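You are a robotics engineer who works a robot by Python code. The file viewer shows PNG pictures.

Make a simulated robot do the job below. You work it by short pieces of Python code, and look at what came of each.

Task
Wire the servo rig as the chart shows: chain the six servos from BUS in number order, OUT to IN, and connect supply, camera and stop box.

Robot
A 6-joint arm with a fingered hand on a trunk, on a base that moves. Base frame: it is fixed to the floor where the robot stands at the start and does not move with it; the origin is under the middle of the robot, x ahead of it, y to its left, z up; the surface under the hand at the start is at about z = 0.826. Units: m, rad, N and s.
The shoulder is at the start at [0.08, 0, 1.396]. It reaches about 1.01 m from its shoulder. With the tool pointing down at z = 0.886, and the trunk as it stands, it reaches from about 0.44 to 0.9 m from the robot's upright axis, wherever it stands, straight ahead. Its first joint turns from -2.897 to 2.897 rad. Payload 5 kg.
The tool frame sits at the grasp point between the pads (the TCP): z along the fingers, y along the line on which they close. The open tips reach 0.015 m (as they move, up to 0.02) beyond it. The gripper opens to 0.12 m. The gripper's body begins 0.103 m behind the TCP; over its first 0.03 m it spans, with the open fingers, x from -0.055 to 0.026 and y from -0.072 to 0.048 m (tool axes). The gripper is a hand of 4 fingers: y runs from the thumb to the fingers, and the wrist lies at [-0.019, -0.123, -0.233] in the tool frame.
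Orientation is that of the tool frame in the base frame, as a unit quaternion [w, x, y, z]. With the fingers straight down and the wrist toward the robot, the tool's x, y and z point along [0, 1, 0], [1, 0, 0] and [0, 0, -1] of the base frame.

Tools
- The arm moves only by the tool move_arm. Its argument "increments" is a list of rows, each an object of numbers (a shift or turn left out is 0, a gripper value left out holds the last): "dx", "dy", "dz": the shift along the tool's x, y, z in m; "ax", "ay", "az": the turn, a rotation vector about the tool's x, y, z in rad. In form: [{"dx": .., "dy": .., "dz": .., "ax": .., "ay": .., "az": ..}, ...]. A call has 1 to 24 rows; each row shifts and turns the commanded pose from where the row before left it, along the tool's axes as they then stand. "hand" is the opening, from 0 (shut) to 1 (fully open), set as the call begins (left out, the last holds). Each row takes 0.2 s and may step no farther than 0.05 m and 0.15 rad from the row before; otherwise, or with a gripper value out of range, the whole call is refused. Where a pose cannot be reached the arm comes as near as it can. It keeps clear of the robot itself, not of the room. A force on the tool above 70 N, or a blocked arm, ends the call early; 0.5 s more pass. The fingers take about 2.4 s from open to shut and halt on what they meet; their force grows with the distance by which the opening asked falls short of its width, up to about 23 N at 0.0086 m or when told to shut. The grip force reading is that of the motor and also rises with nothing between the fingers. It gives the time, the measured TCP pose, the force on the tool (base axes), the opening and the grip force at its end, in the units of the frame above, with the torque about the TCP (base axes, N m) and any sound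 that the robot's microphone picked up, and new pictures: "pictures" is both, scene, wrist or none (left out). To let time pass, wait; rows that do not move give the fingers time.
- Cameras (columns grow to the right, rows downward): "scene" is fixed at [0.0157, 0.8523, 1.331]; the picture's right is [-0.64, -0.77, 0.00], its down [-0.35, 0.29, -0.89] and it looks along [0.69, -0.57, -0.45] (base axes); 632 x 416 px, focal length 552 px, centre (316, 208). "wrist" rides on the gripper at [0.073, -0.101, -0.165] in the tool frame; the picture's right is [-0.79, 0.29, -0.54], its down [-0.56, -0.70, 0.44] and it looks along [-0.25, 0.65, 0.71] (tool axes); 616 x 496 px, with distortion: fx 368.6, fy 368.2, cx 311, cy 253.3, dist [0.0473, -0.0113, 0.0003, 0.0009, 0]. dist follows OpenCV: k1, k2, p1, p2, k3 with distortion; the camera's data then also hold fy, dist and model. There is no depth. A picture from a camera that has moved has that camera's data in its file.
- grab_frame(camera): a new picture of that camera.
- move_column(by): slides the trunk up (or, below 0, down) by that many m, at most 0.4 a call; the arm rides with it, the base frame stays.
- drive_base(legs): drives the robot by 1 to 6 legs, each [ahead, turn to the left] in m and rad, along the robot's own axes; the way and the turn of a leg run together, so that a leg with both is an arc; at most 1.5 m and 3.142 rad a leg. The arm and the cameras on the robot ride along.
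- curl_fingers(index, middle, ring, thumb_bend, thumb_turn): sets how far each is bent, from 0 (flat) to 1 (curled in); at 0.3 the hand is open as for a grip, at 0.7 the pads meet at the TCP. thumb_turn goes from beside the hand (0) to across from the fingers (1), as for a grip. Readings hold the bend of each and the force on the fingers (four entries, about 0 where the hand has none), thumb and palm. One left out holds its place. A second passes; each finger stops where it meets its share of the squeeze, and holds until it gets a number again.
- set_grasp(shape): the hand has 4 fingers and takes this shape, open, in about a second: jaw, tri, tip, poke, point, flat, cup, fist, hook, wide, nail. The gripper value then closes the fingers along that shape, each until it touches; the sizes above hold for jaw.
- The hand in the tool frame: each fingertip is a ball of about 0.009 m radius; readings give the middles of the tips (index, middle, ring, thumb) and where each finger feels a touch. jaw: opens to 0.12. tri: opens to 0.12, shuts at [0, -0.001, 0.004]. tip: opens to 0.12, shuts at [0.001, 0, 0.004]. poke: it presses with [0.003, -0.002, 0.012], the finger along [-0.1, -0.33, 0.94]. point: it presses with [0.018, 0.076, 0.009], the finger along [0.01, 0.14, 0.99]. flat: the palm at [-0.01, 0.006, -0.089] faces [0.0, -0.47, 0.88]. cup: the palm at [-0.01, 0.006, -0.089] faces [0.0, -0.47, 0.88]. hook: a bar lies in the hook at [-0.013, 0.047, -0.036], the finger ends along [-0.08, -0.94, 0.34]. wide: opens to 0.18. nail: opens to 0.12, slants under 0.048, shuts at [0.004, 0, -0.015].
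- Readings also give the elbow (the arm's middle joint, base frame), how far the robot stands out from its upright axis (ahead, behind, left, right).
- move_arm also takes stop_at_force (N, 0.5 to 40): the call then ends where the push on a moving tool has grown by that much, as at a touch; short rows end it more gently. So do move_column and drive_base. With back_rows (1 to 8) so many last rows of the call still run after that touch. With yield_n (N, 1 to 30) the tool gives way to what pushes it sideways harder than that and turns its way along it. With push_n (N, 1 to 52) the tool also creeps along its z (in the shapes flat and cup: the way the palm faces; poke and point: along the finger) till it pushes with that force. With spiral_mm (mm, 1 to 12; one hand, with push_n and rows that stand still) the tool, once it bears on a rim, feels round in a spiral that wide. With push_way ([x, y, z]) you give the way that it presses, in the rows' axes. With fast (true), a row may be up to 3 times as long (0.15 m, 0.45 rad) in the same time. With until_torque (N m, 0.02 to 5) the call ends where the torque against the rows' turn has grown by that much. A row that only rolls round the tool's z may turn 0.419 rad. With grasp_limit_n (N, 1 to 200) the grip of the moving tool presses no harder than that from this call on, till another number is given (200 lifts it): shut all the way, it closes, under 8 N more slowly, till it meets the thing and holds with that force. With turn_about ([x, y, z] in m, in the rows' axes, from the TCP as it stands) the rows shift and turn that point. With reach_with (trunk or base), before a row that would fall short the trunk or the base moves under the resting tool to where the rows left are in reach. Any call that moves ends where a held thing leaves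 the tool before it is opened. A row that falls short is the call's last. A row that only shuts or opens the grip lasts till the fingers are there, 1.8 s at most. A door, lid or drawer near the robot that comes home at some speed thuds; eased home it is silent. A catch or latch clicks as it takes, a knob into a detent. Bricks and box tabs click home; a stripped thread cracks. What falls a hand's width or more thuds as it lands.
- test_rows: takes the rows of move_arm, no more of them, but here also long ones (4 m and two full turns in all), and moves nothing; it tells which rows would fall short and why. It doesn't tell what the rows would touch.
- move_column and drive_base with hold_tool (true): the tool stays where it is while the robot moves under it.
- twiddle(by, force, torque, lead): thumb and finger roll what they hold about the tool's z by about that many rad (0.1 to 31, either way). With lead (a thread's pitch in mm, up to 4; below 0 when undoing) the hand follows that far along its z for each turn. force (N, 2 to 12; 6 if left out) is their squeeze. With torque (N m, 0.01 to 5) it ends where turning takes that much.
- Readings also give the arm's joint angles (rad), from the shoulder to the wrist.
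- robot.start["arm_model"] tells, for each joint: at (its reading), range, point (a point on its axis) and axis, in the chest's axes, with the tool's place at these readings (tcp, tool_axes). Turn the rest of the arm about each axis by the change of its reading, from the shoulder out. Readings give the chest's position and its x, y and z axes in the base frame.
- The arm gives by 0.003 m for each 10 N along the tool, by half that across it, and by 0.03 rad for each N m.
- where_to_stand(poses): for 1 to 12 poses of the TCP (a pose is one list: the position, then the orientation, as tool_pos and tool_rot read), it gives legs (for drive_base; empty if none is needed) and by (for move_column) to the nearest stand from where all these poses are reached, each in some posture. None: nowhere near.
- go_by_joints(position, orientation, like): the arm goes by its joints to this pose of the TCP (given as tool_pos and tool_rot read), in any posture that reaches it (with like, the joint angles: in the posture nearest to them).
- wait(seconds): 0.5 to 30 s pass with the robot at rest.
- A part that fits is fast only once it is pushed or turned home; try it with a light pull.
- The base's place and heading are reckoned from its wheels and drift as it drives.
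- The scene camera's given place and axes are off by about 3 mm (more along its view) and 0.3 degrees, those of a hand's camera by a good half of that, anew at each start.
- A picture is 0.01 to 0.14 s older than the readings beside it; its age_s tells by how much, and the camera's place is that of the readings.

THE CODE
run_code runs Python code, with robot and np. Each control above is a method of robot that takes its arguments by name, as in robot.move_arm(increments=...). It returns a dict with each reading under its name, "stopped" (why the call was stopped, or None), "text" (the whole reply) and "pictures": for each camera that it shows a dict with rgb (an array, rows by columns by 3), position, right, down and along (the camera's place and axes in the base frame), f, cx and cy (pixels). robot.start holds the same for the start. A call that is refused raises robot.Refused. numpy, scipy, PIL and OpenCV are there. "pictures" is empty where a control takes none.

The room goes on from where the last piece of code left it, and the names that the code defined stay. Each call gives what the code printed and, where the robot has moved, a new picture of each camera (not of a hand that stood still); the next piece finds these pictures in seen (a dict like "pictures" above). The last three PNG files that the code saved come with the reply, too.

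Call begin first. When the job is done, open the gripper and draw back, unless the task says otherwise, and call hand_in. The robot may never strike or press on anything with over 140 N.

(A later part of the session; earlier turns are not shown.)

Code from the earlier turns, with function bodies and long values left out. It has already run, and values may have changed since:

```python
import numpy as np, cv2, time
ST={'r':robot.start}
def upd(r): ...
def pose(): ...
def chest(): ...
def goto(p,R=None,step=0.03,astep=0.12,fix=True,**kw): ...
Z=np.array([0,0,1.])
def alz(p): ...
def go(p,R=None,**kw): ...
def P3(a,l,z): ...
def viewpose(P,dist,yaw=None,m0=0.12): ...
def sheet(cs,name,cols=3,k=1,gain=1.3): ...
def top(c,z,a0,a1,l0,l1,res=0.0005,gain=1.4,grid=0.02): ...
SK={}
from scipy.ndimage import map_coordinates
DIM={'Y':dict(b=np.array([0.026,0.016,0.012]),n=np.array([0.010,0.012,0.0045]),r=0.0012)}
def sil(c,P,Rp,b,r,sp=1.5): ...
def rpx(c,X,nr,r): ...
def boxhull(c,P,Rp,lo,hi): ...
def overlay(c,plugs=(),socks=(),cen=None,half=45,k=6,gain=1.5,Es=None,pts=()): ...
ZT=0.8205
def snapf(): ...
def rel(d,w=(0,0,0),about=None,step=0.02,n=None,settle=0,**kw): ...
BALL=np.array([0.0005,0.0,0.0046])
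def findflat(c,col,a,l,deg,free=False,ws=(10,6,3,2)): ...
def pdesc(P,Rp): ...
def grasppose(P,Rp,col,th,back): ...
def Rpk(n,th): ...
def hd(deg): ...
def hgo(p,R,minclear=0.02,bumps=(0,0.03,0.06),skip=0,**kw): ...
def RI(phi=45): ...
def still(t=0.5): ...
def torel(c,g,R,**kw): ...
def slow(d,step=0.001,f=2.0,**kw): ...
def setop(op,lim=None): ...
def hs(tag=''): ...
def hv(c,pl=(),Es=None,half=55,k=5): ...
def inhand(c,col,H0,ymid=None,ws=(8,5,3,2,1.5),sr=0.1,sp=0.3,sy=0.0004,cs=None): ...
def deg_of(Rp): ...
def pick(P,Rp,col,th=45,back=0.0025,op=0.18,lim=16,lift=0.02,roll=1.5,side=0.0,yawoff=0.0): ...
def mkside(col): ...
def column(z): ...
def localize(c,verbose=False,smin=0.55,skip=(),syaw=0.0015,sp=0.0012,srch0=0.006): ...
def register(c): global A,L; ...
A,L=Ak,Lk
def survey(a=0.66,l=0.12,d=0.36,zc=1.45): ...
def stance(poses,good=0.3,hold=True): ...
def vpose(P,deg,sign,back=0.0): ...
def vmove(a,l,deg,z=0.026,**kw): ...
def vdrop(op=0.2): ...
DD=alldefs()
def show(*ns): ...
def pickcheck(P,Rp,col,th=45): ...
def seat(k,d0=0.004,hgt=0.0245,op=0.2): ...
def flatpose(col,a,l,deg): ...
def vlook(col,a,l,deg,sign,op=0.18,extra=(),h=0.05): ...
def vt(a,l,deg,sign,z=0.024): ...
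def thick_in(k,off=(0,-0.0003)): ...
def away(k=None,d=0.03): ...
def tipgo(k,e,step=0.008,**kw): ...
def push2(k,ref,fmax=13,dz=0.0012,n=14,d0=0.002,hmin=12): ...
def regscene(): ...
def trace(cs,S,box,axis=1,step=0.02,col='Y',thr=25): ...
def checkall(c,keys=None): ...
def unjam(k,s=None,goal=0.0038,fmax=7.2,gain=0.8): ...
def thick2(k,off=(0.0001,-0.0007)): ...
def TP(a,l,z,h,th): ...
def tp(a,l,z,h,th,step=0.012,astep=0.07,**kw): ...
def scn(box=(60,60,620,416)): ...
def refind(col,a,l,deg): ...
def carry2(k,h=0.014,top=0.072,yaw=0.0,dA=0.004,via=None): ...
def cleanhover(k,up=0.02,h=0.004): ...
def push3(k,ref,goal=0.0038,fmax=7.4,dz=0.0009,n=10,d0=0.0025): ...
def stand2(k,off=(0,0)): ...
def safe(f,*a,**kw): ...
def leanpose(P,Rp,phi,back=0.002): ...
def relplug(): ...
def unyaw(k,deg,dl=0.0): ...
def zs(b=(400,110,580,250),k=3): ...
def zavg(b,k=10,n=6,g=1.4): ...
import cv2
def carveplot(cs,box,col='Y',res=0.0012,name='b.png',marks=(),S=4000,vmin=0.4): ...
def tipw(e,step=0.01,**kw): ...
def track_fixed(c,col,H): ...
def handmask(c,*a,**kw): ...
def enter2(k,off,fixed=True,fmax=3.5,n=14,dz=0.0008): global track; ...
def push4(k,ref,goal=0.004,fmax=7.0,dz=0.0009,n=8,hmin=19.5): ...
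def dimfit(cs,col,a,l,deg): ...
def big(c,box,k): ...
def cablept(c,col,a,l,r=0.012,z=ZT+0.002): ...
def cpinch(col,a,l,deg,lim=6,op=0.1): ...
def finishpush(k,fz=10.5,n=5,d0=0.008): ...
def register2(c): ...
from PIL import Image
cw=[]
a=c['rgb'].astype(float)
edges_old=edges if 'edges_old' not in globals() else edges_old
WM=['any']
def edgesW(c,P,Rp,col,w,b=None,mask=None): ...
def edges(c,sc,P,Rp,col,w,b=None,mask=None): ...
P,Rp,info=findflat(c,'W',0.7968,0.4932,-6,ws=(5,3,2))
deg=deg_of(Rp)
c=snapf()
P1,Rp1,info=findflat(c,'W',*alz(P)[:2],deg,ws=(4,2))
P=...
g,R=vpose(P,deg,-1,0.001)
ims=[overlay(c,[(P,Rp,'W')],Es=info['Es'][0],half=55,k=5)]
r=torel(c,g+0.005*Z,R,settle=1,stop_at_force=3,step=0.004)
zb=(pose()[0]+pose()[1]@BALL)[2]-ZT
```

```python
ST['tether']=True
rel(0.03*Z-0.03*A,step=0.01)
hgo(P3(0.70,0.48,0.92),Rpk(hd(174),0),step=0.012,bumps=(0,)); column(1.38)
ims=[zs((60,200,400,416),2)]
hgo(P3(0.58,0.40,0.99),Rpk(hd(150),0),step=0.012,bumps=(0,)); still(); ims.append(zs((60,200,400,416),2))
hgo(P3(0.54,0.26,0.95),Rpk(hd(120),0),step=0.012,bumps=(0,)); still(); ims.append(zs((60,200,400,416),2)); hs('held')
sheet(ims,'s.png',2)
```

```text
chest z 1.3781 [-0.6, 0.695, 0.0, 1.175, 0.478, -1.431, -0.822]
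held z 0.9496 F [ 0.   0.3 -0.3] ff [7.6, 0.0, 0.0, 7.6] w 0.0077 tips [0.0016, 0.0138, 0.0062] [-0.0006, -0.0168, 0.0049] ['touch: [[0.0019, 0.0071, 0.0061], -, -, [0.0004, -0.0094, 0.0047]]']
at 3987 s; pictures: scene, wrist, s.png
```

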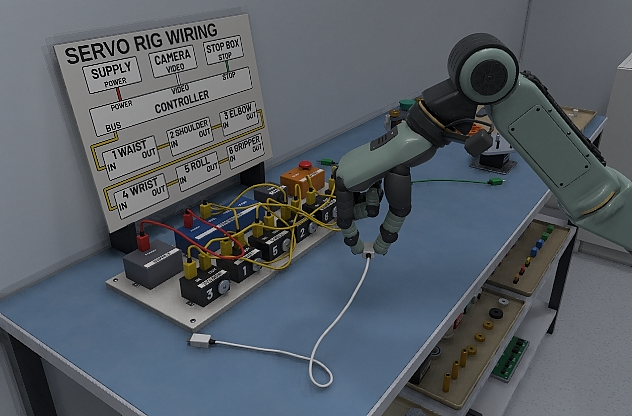

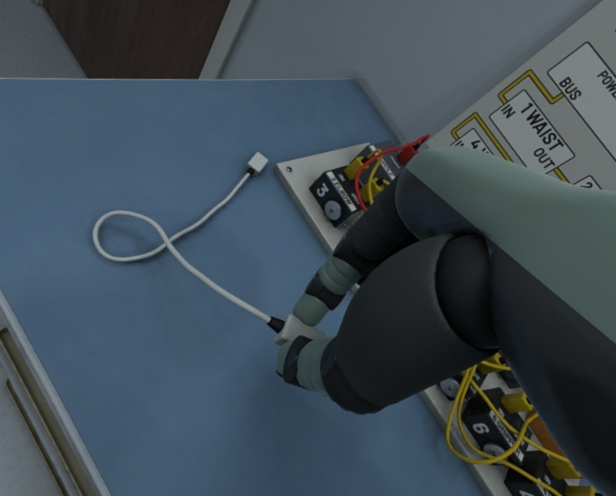

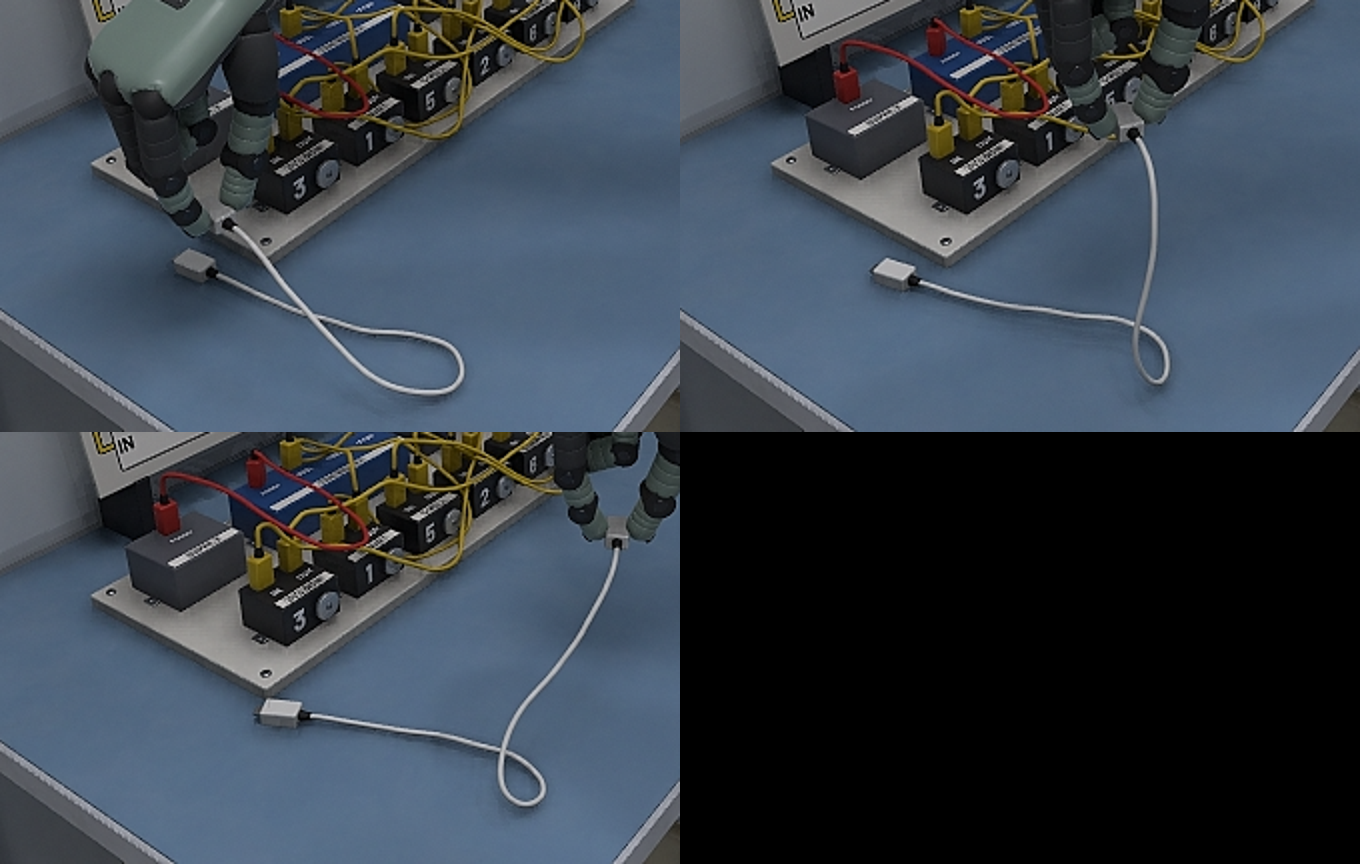

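```python
hgo(P3(0.55,0.33,1.03),Rpk(hd(120),0),step=0.012,bumps=(0,)); still(); ims=[zs((60,100,460,416),1.6)]
for i in range(2):
    upd(robot.move_column(by=0.08)); still(); ims.append(zs((60,100,460,416),1.6)); print(chest()[0][2],pose()[0][2])
hs('held')
sheet(ims,'s.png',3)
```

```text
Traceback (most recent call last):
  File "code358", line 1, in <module>
    hgo(P3(0.55,0.33,1.03),Rpk(hd(120),0),step=0.012,bumps=(0,)); still(); ims=[zs((60,100,460,416),1.6)]
                                                                                ~~^^^^^^^^^^^^^^^^^^^^^^
  File "code244", line 2, in zs
    def zs(b=(400,110,580,250),k=3): im=scn(b); return im.resize((im.width*k,im.height*k),Image.BICUBIC)
                                                       ~~~~~~~~~^^^^^^^^^^^^^^^^^^^^^^^^^^^^^^^^^^^^^^^^
TypeError: 'float' object cannot be interpreted as an integer
at 3990 s; pictures: scene, wrist
```

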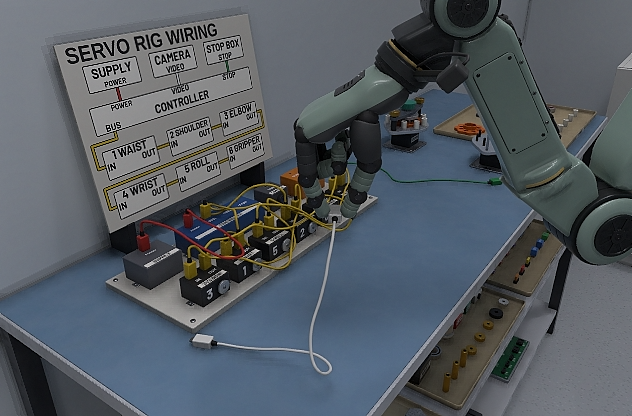

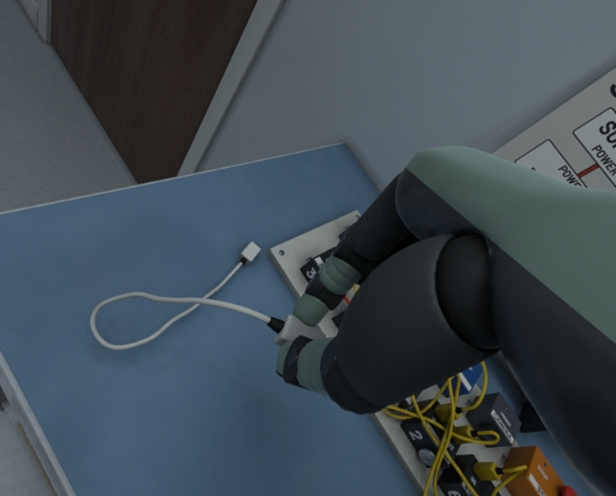

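```python
ims=[]
for i in range(2):
    upd(robot.move_column(by=0.08)); still(); ims.append(zs((120,60,460,416),2)); print(chest()[0][2],pose()[0][2])
hs('held')
sheet(ims,'s.png',2)
```

```text
1.4575 1.1116
1.5406 1.1912
held z 1.1913 F [ 0.2 -0.2 -0. ] ff [7.5, 0.0, 0.1, 7.5] w 0.0077 tips [0.0016, 0.0138, 0.0062] [-0.0006, -0.0168, 0.0049] ['touch: [[0.0008, 0.0072, 0.0056], -, -, [-0.0002, -0.0089, 0.0054]]']
at 3995 s; pictures: scene, wrist, s.png
```

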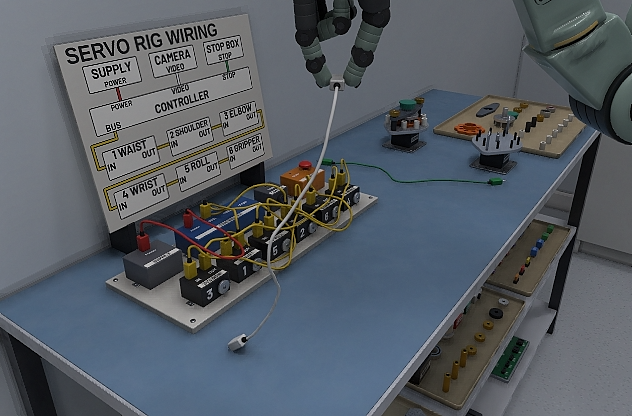

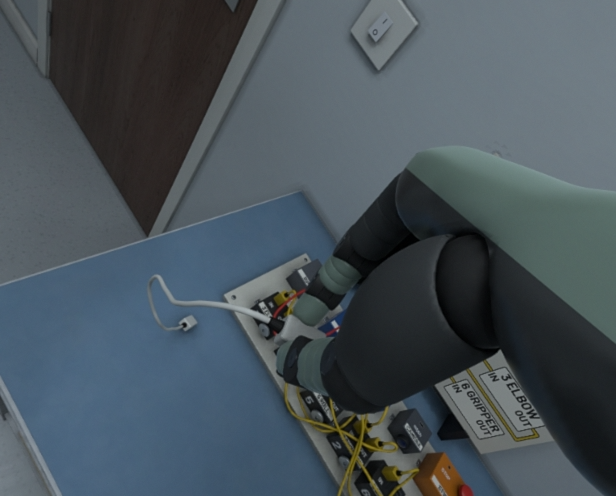

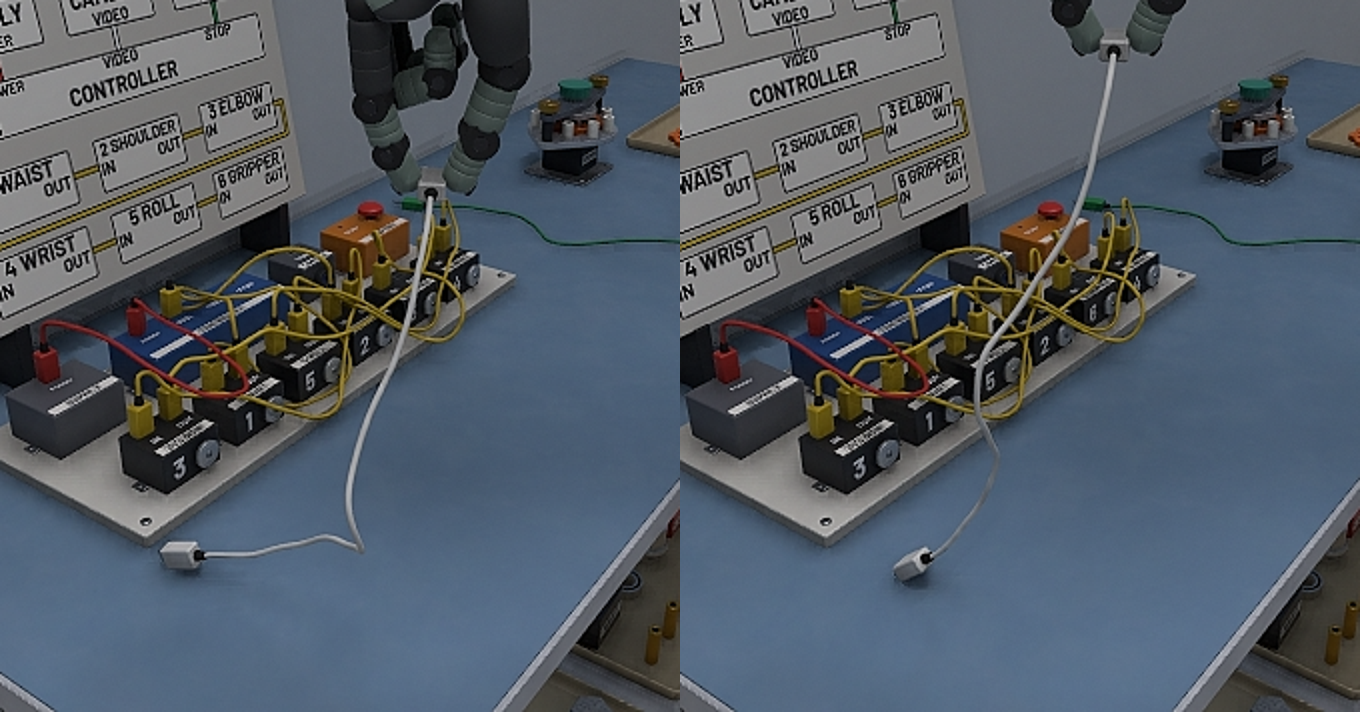

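```python
hgo(P3(0.55,0.22,1.15),Rpk(hd(110),0),step=0.012,bumps=(0,)); still(); ims=[zs((120,60,520,416),2)]
upd(robot.move_column(by=-0.08))
hgo(P3(0.56,0.10,1.02),Rpk(hd(110),0),step=0.012,bumps=(0,)); still(); ims.append(zs((120,60,520,416),2))
hgo(P3(0.58,0.02,0.90),Rpk(hd(125),0),step=0.012,bumps=(0,)); still(); ims.append(zs((120,60,520,416),2))
hs('held')
sheet([i.resize((660,587)) for i in ims],'s.png',3)
```

```text
held z 0.8986 F [ 0.4  0.  -0. ] ff [7.4, 0.0, 0.0, 7.4] w 0.0077 tips [0.0016, 0.0138, 0.0062] [-0.0006, -0.0168, 0.0049] ['touch: [[0.0017, 0.0077, 0.0062], -, -, [-0.0006, -0.0081, 0.0052]]']
at 4009 s; pictures: scene, wrist, s.png
```

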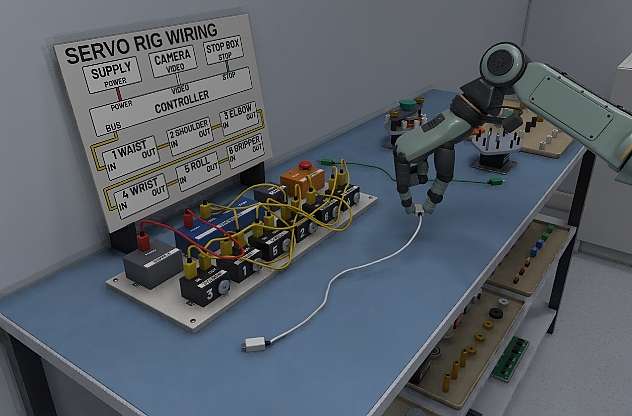

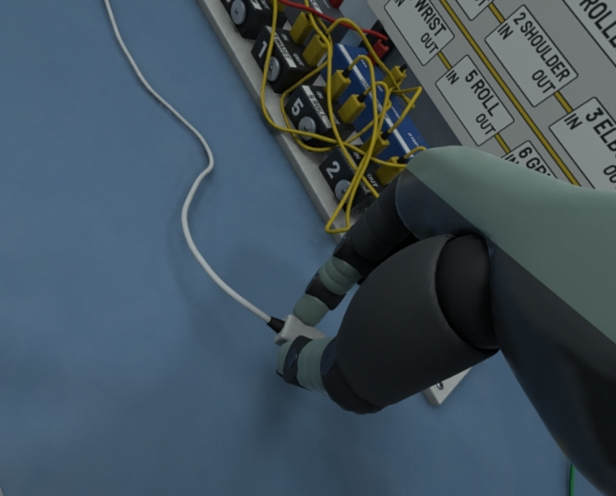

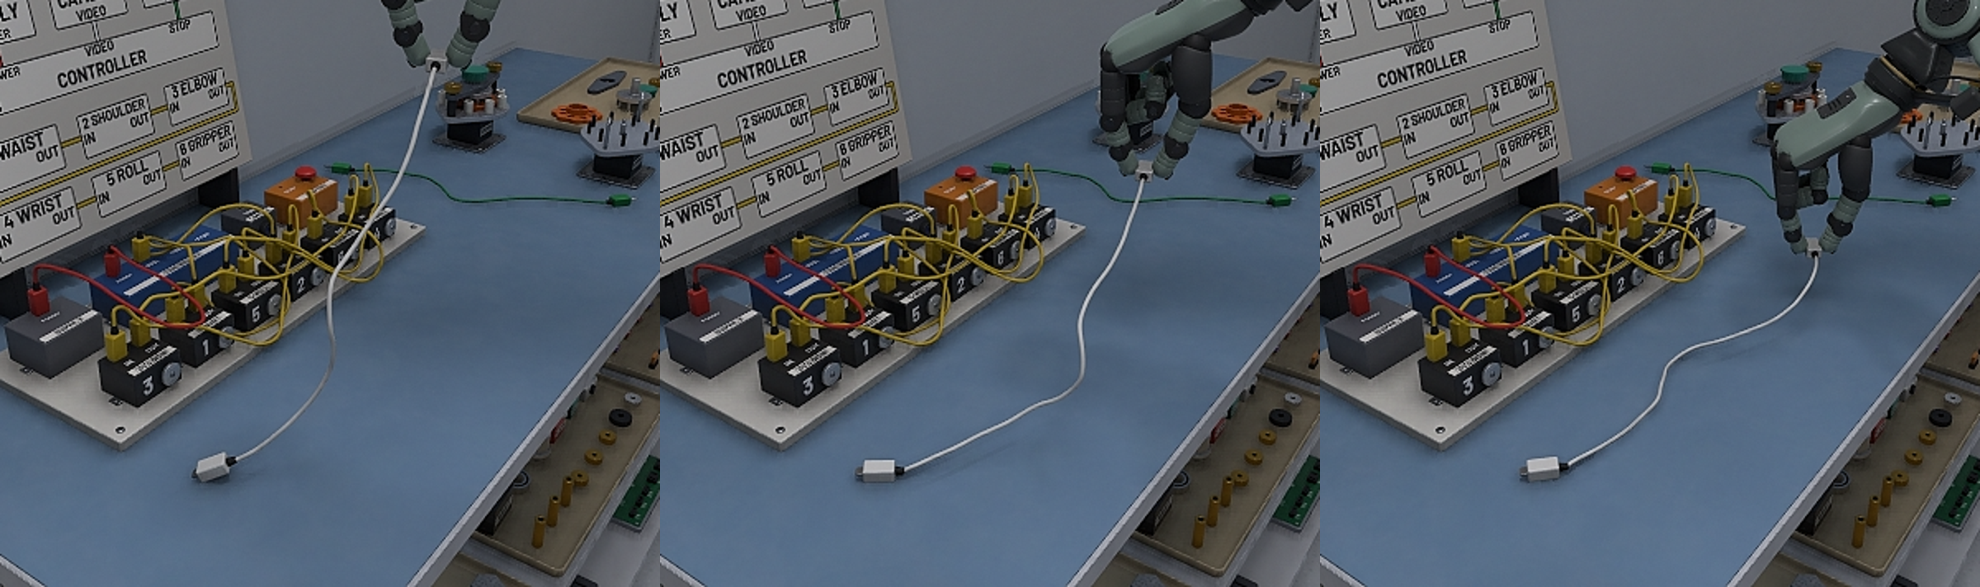

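```python
vmove(0.60,0.04,-25,z=0.04); vmove(0.615,0.06,0,z=0.024); vdrop(0.2); ST['tether']=False
rel(0.05*Z,step=0.015)
c=survey(a=0.60,l=0.21,d=0.40,zc=1.50)
top(c,0.826,0.47,0.78,-0.02,0.50,res=0.0005).save('t.png')
```

```text
STOPPED: stopped in row 7: the force on the tool changed by as much as was asked; th
chest z 1.4991 [-0.054, 0.084, 0.0, 1.97, 0.129, -1.396, -0.513]
loc [1.1 0.5 0.1] rot [ 0.1 -0.4 -0.7] sd [0.23 0.32 0.32] n 27 med err 0.14 max 0.42
at 4026 s; pictures: scene, wrist, t.png
```

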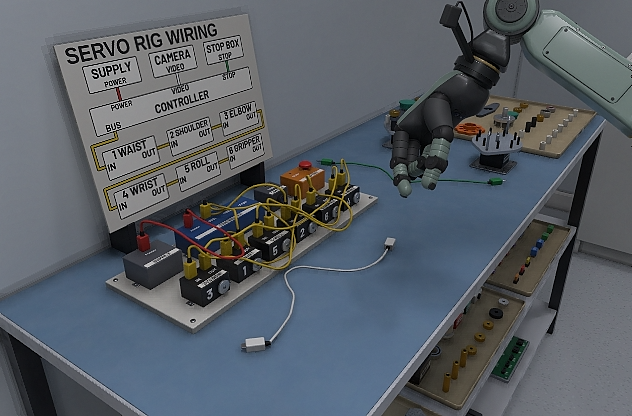

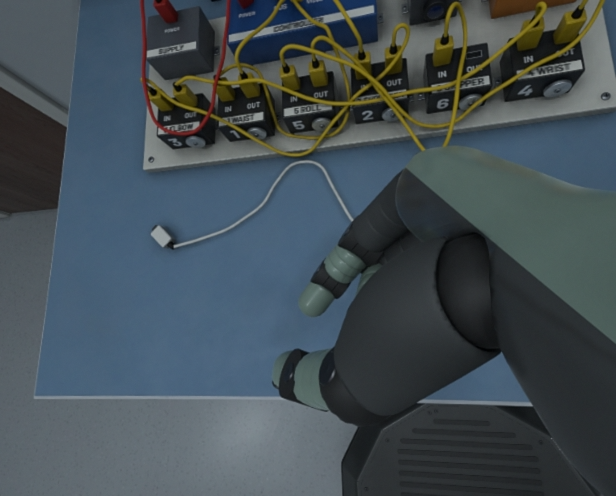

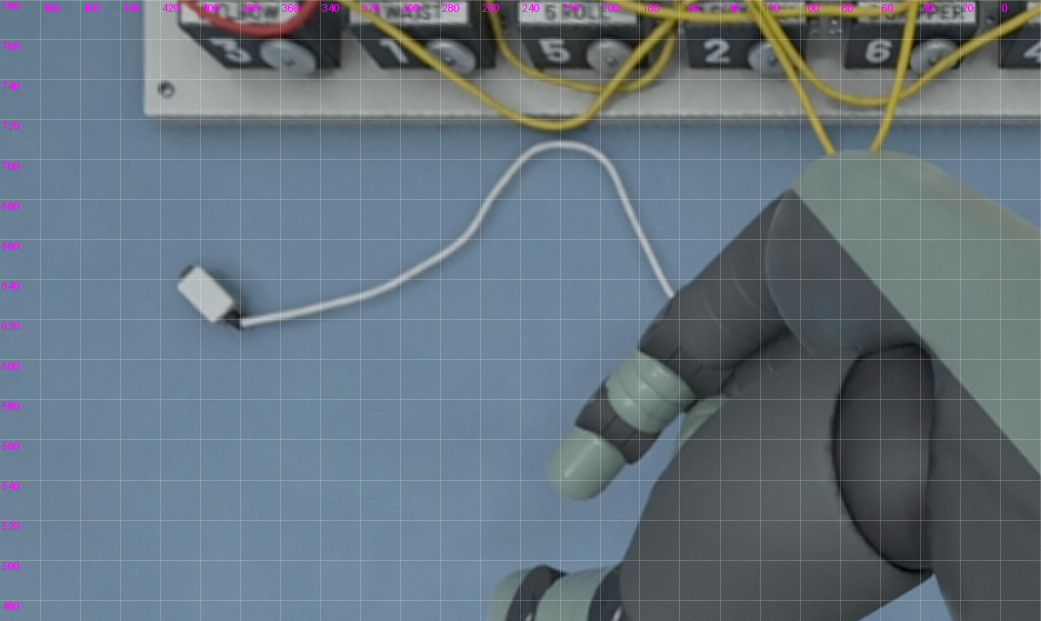

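```python
p,R=viewpose(P3(0.61,0.02,0.83),0.32); hgo(p,R); still(); c=snapf(); register(c)
im=top(c,0.826,0.52,0.74,-0.02,0.22,res=0.0004)
P,Rp,info=findflat(c,'W',0.615,0.06,-15); print(pdesc(P,Rp),info['n'],info['med'],info['inl'])
sheet([im,overlay(c,[(P,Rp,'W')],Es=info['Es'][0],half=40,k=7)],'s.png',2)
pickcheck(P,Rp,'W',45); pickcheck(P,Rp,'W',50)
```

```text
loc [-2.2 -1.4 -0.2] rot [-0.1 -0.   0.8] sd [0.25 0.26 0.34] n 12 med err 0.08 max 0.20
A 0.6155 L 0.0530 z 0.8262 deg -72.8 42 0.3322365484069643 0.6046511627906976
clear 0.0305 (0, 6) 0.0419 (0, 2) reach [-0.06, -0.01, -0.04]
clear 0.0279 (0, 6) 0.0367 (0, 2) reach [-0.07, -0.02, -0.02]
at 4029 s; pictures: scene, wrist, s.png
```

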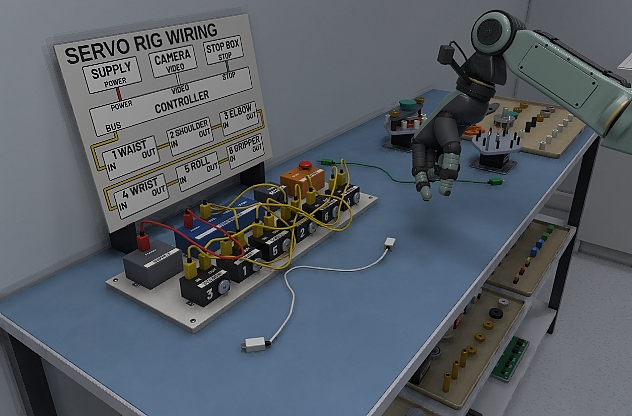

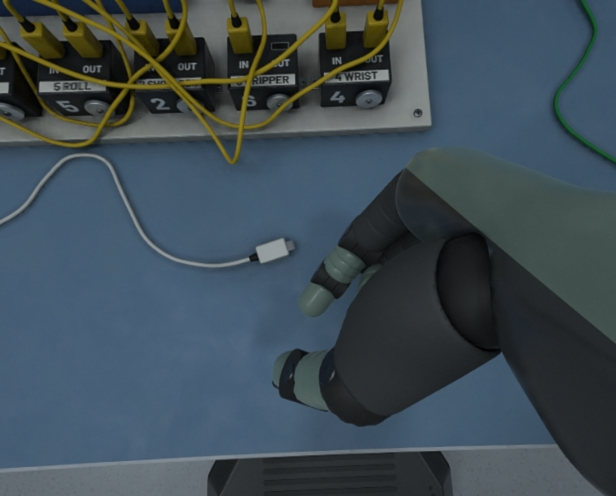

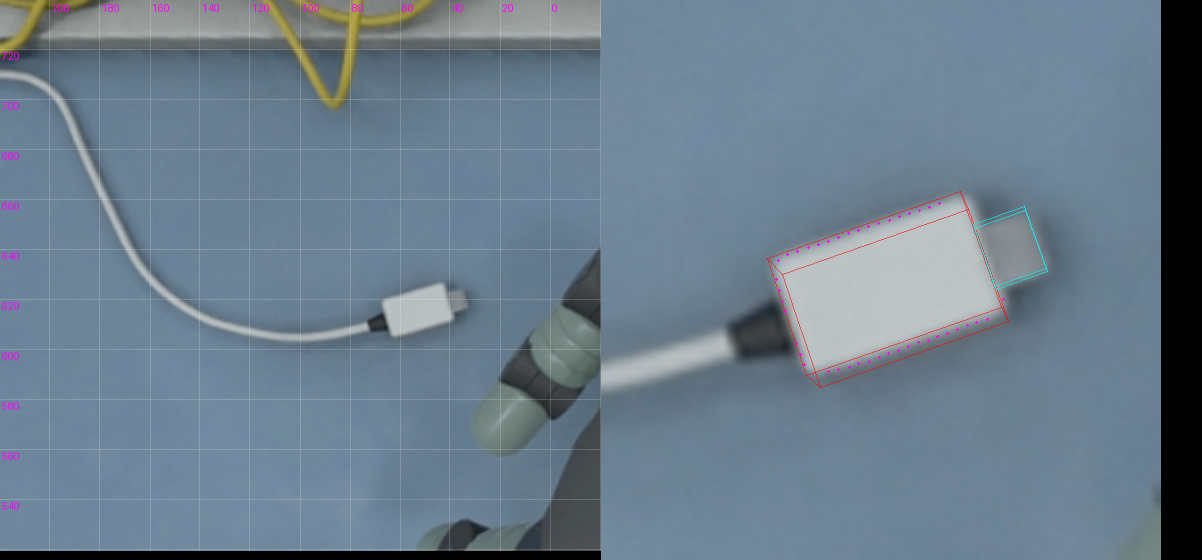

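```python
P,Rp=flatpose('W',0.633,0.397,48); pickcheck(P,Rp,'W',45)
g,R,n=grasppose(P,Rp,'W',np.radians(45),0.004)
stance([(g,R),(g-0.045*n+0.075*Z,R),(SK['VIDEO'][1]+0.03*Z,RI(48))],good=0.2)
setop(0.2); hgo(g-0.045*n+0.075*Z,R,minclear=0.012); goto(g-0.045*n+0.03*Z,R); still(); c=snapf()
ims=[]
for col in ('W','Ws'):
    P,Rp,info=findflat(c,col,0.633,0.397,48); print(col,pdesc(P,Rp),info['n'],info['med'],info['inl'])
    ims.append(overlay(c,[(P,Rp,col)],Es=info['Es'][0],half=45,k=7))
sheet(ims,'s.png',2)
```

```text
clear 0.0305 (0, 6) 0.0419 (0, 2) reach [0.64, 0.2, 0.36]
stance: now 0.18 -> 0.31  drive -0.059 chest 1.50
base [0.0484, 0.0134, 0.294]
W A 0.6317 L 0.3961 z 0.8261 deg 45.0 58 0.10558979004102832 0.9322033898305084
Ws A 0.6291 L 0.3952 z 0.8284 deg 50.4 54 1.0391040541559755 0.4
at 4035 s; pictures: scene, wrist, s.png
```

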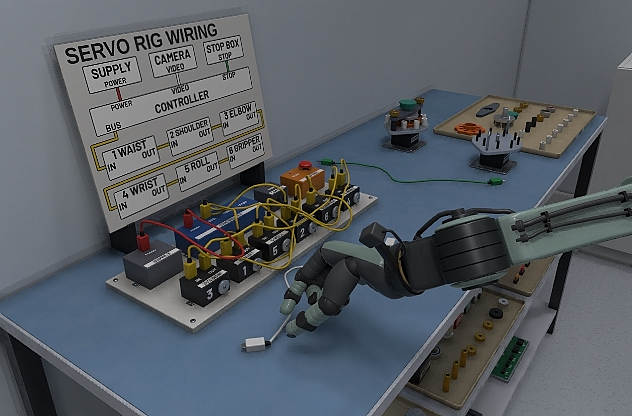

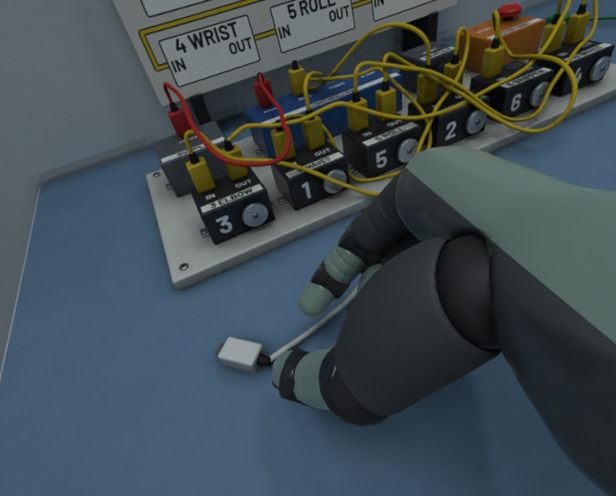

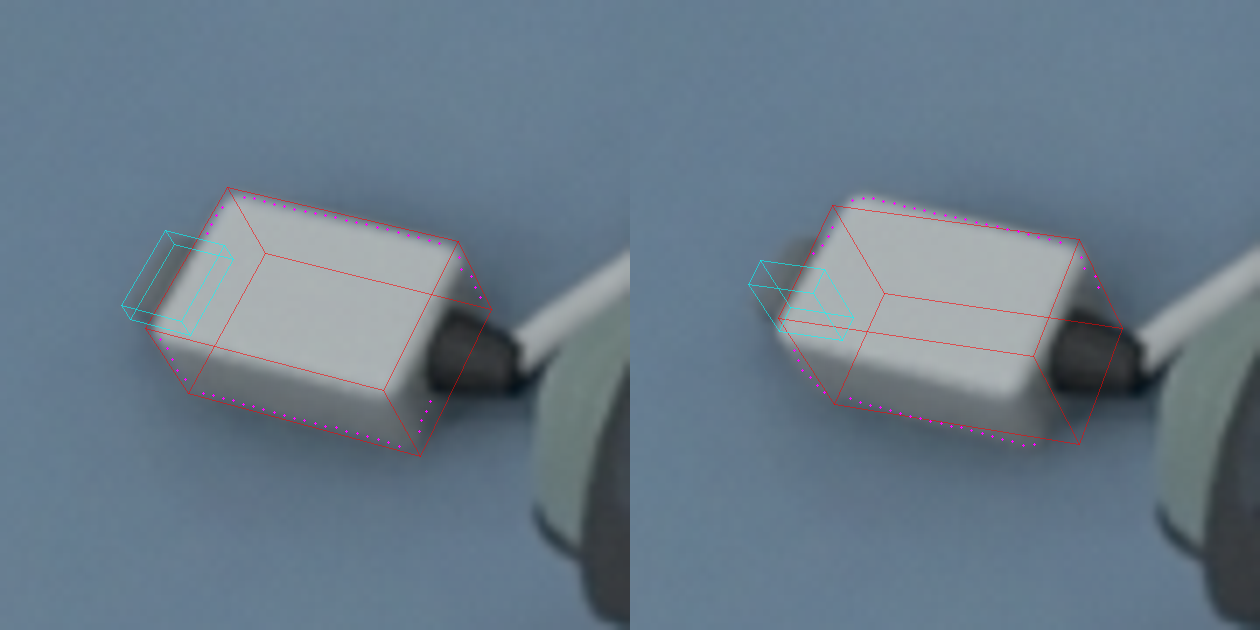

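```python
k='VIDEO'; Rv=RI(47); setop(0.12)
B=SK[k][1]+0.10*Z
go(pose()[0]+0.08*Z,step=0.02)
hgo(B-0.09*A-Rv@BALL,Rv,step=0.025); hgo(B-Rv@BALL,Rv,bumps=(0,)); still(); c=snapf(); register2(c)
ims=[Image.fromarray(c['rgb'].astype(np.uint8))]
r=goto(SK[k][1]+0.05*Z-0.008*L-Rv@BALL,Rv,step=0.006,stop_at_force=2.0); print(r['stopped'],alz(still()).round(1))
c,li=localize(snapf()); print(li['n'],li['err'].keys()); ims.append(Image.fromarray(c['rgb'].astype(np.uint8)))
sheet(ims+[zs((170,130,370,300),3)],'s.png',3)
```

```text
loc [1.6 0.4 0.7] rot [ 0.8 -0.4 -4.3] sd [0.13 0.12 0.12] n 15 med err 0.13 max 0.29
None [ 0.1  0.1 -0.1]
13 dict_keys(['VIDEO', 'STOP', '1i', '1o', '5i', '5o', '5l', '5r', 'POWERt', 'VIDEOt', 'STOPt', 'C1', 'C2'])
at 4050 s; pictures: scene, wrist, s.png
```

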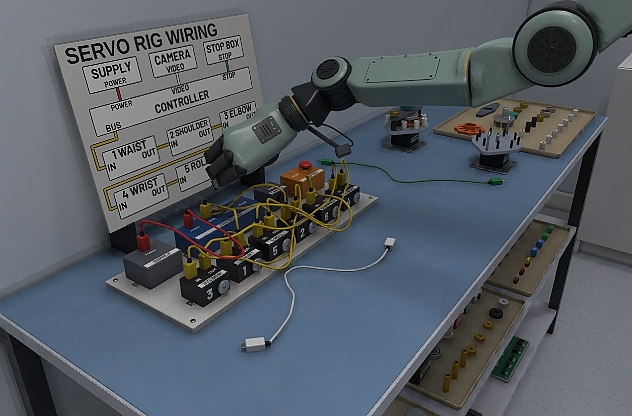

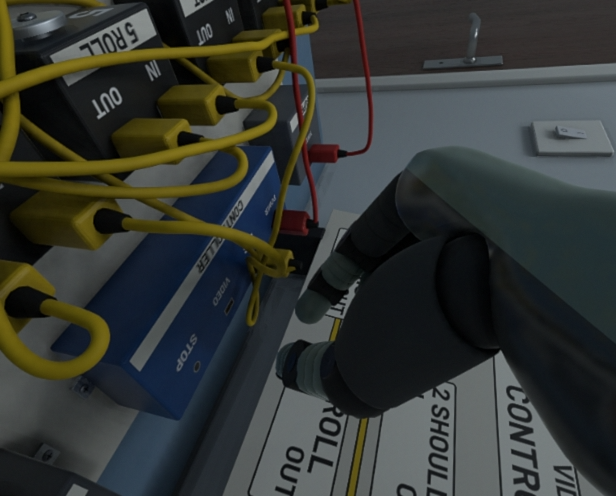

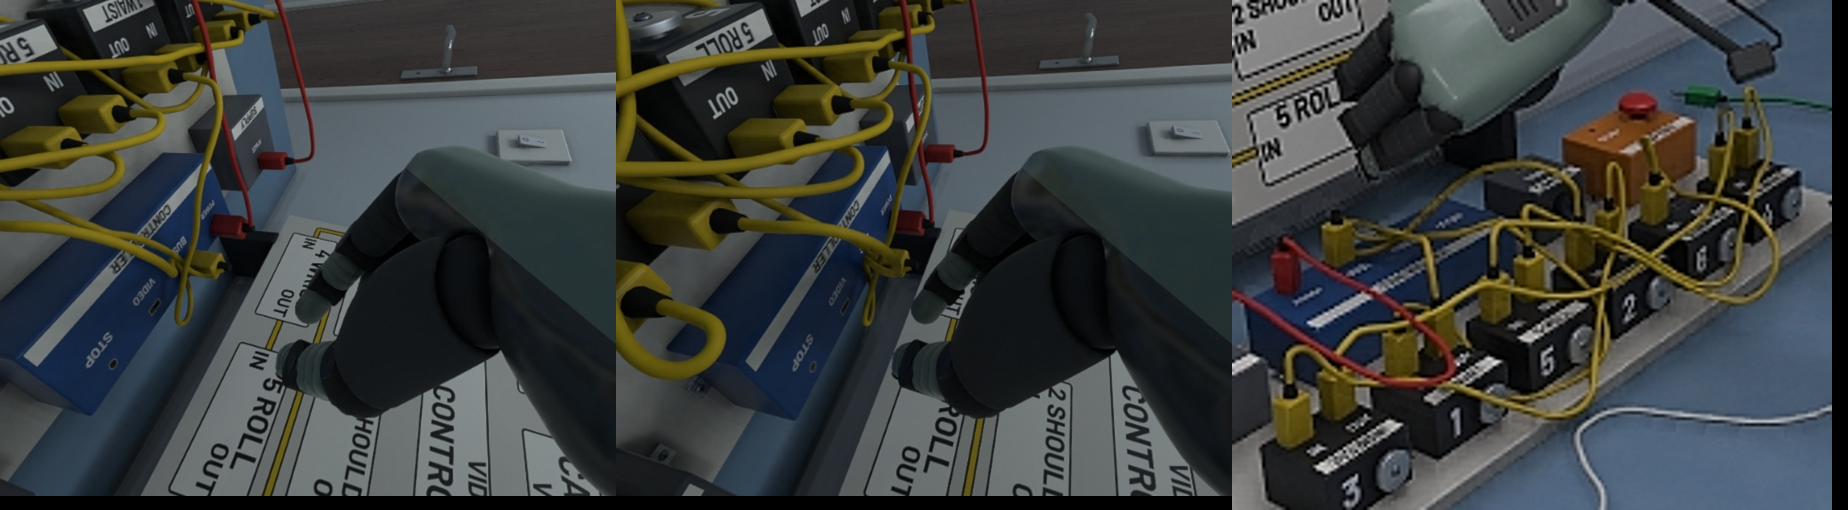

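```python
ims=[]
for dl,h in ((-0.010,0.028),(-0.010,0.018),(0.002,0.018),(0.0,0.05)):
    r=torel(c,SK[k][1]+h*Z+dl*L-Rv@BALL,Rv,step=0.004,stop_at_force=2.0,settle=1); F=still()
    c,li=localize(snapf()); print(dl,h,r['stopped'],alz(F).round(1),li['n'],ST['r']['finger forces']); ims.append(Image.fromarray(c['rgb'].astype(np.uint8)))
    if r['stopped']: break
sheet(ims,'s.png',2)
```

```text
-0.01 0.028 None [-0.   0.1 -0.1] 12 [0.1, 0.0, 0.0, 0.0, 0.0, 0.0]
-0.01 0.018 None [ 0.2 -0.2  0.2] 10 [0.1, 0.0, 0.1, 0.1, 0.1, 0.0]
0.002 0.018 None [-0.3 -0.7  0.3] 11 [0.7, 0.0, 0.0, 0.0, 0.1, 0.1]
0.0 0.05 None [-0.1 -0.2 -0.2] 13 [0.0, 0.0, 0.0, 0.1, 0.0, 0.1]
at 4058 s; pictures: scene, wrist, s.png
```

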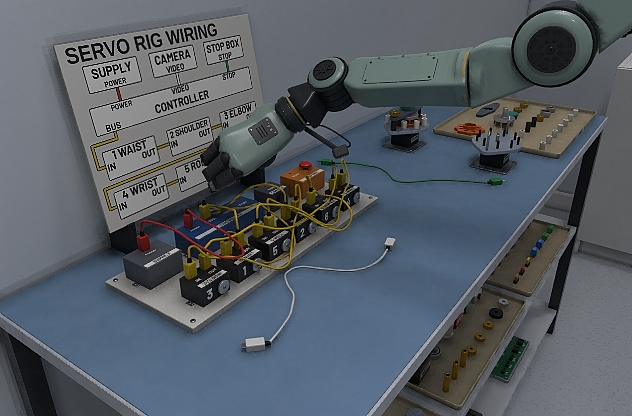

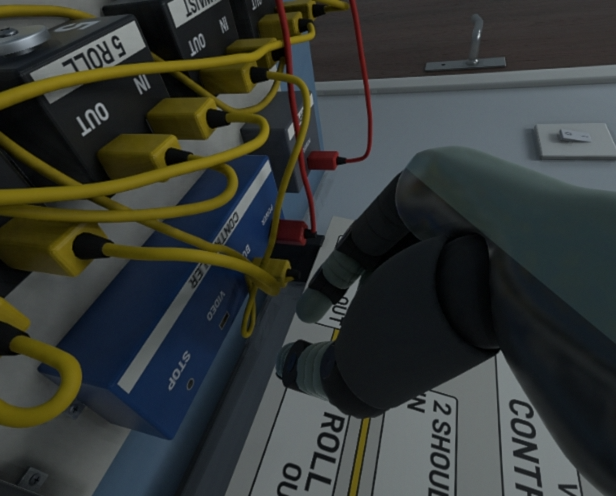

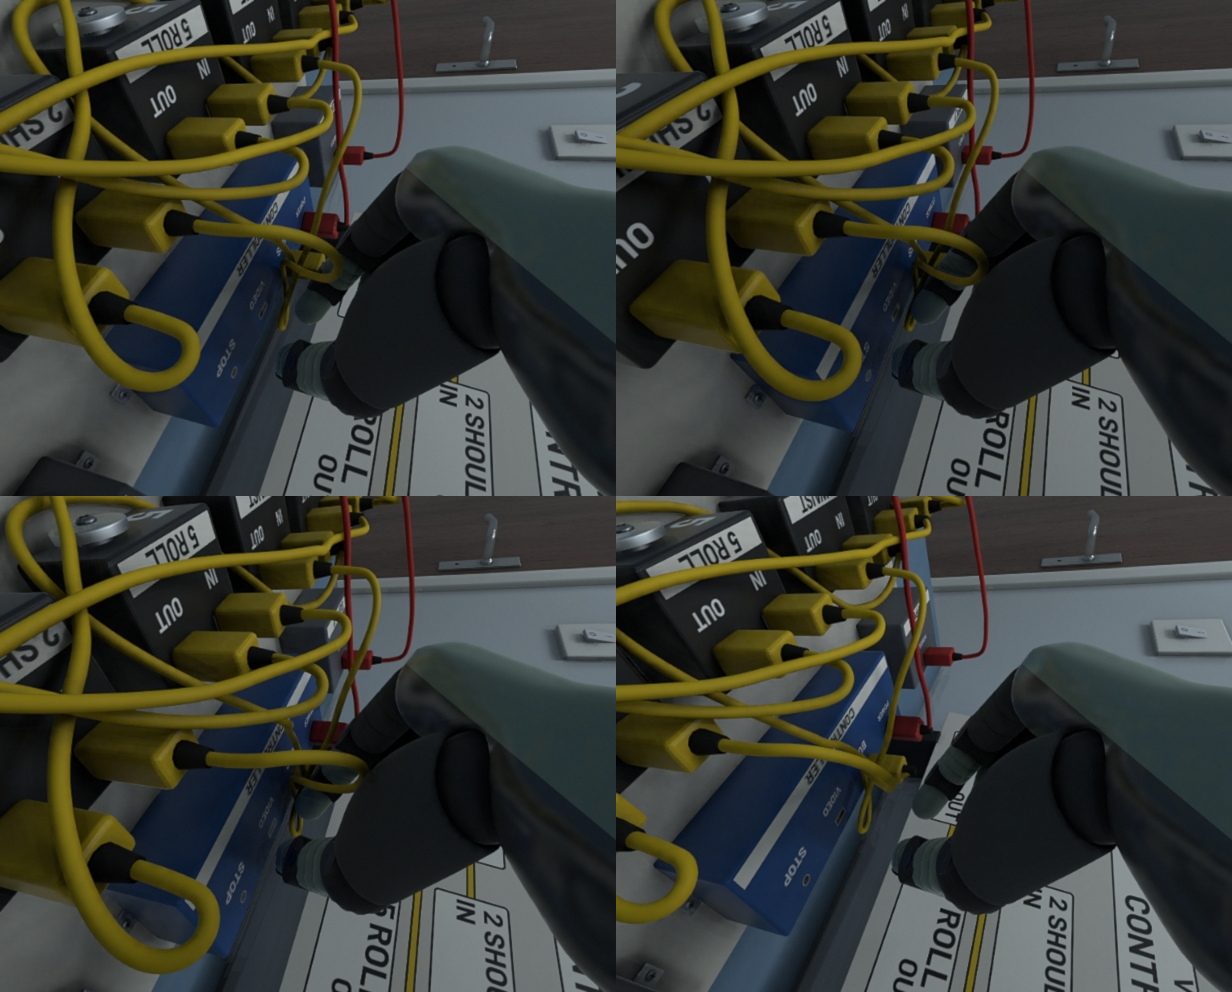

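```python
rel(0.04*Z-0.03*A,step=0.012); rel(0.02*Z-0.07*A,step=0.02)
P,Rp=flatpose('W',0.6317,0.3961,45); WM[0]='blue'
ims=pick(P,Rp,'W',th=47,op=0.18,back=0.004)
sheet(ims,'s.png',2)
```

```text
pre A 0.6356 L 0.3940 z 0.8262 deg 44.8 57 0.09 0.91
STOPPED: stopped in row 10: the force on the tool changed by as much as was asked; t
press z 0.8329 F [-0.2 -0.4  3.9] ff [0.1, 0.0, 0.0, 4.0] w 0.0233 tips [0.0018, 0.0188, 0.0039] [0.0014, -0.0216, 0.0031] ['touch: [-, -, -, [-0.0068, -0.0232, 0.0125]]']
held z 0.8571 F [-0.1  0.   0.1] ff [4.1, 0.1, 0.1, 4.0] w 0.0084 tips [0.0024, 0.0155, 0.0055] [0.0005, -0.0149, 0.0041] ['touch: [[0.0011, 0.0091, 0.0049], -, -, [0.0009, -0.0067, 0.0053]]']
in hand: centre [-0.3  1.1 11.1] pitch 48.2 w [-0.088 -0.996 -0.004] pinch at(n,w,t) [-3.6 -0.   5. ] n=20 med 0.10 inl 1.00
at 4082 s; pictures: scene, wrist, s.png
```

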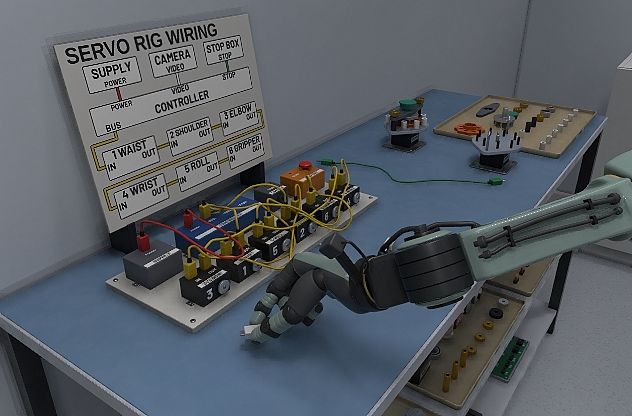

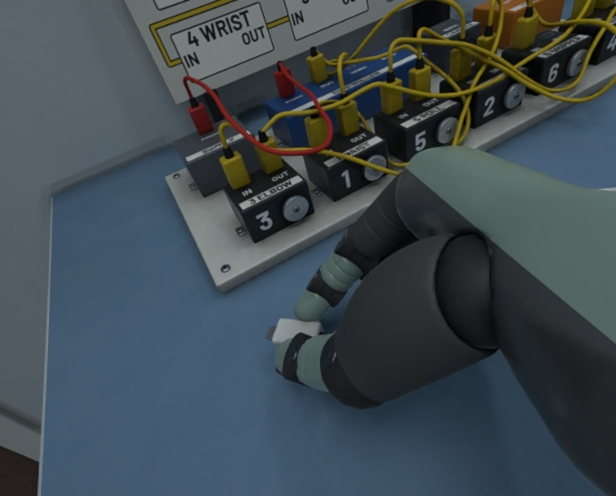

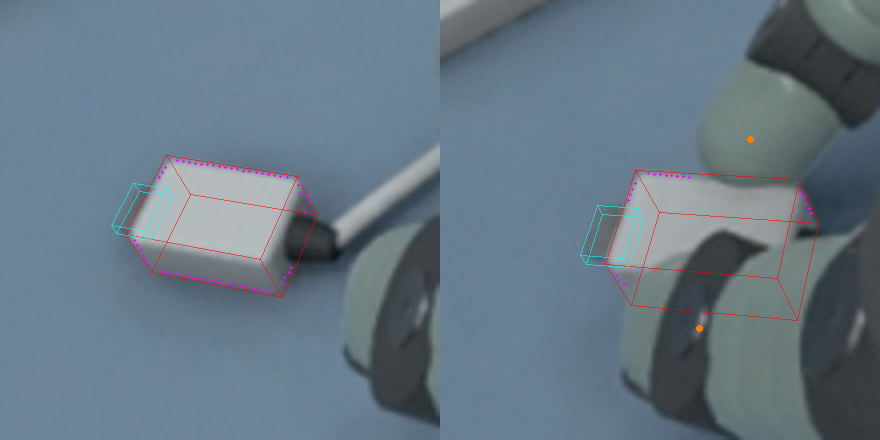

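```python
show('setop'); show('inhand'); show('track')
still(1.0); hs('held')
Hs=[]
ym=pinch(8,True)
for i in range(3):
    c=snapf(); H,info=inhand(c,'W',ST['H'],ymid=ym,sy=0.00015,sp=0.1); print(info['txt']); Hs.append(H)
sheet([overlay(c,[(*info['world'],'W')],cen=(293,335),half=40,k=8,Es=info['Es'][0],gain=1.4),overlay(c,[],cen=(293,335),half=40,k=8,gain=1.4)],'s.png',2)
```

```text
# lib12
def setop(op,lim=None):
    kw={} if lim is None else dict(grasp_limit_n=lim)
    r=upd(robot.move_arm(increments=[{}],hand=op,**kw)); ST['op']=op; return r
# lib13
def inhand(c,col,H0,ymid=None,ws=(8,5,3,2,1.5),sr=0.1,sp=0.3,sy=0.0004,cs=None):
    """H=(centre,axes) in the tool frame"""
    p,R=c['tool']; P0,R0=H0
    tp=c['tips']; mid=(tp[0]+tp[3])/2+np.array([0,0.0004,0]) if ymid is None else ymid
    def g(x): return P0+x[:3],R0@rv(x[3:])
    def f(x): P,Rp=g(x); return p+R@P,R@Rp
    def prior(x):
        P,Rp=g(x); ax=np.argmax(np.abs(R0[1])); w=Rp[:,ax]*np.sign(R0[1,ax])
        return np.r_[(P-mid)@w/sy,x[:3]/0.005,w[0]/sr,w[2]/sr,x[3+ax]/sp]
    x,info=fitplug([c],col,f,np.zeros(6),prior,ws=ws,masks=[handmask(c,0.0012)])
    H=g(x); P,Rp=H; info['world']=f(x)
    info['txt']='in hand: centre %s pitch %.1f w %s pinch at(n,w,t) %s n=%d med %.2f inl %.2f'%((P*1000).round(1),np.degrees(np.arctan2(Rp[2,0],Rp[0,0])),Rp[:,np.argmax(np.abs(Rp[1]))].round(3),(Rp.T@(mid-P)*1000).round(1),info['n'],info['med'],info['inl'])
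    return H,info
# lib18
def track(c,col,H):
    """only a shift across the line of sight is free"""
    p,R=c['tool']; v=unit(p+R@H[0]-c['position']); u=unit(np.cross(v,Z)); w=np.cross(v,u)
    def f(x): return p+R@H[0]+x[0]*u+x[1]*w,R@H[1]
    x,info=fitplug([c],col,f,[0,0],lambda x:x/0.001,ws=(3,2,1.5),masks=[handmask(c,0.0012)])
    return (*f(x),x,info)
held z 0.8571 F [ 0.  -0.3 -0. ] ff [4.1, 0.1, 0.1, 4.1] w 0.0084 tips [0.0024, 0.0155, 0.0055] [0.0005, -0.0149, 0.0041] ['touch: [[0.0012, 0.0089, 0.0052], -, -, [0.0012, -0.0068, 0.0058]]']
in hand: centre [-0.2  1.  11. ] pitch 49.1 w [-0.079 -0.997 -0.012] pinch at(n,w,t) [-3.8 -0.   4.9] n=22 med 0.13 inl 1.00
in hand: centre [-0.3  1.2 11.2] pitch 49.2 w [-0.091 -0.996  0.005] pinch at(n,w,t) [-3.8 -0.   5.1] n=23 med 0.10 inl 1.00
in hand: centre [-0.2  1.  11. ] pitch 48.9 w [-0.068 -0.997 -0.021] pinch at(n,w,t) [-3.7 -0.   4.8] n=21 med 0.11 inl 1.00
at 4086 s; pictures: scene, wrist, s.png
```

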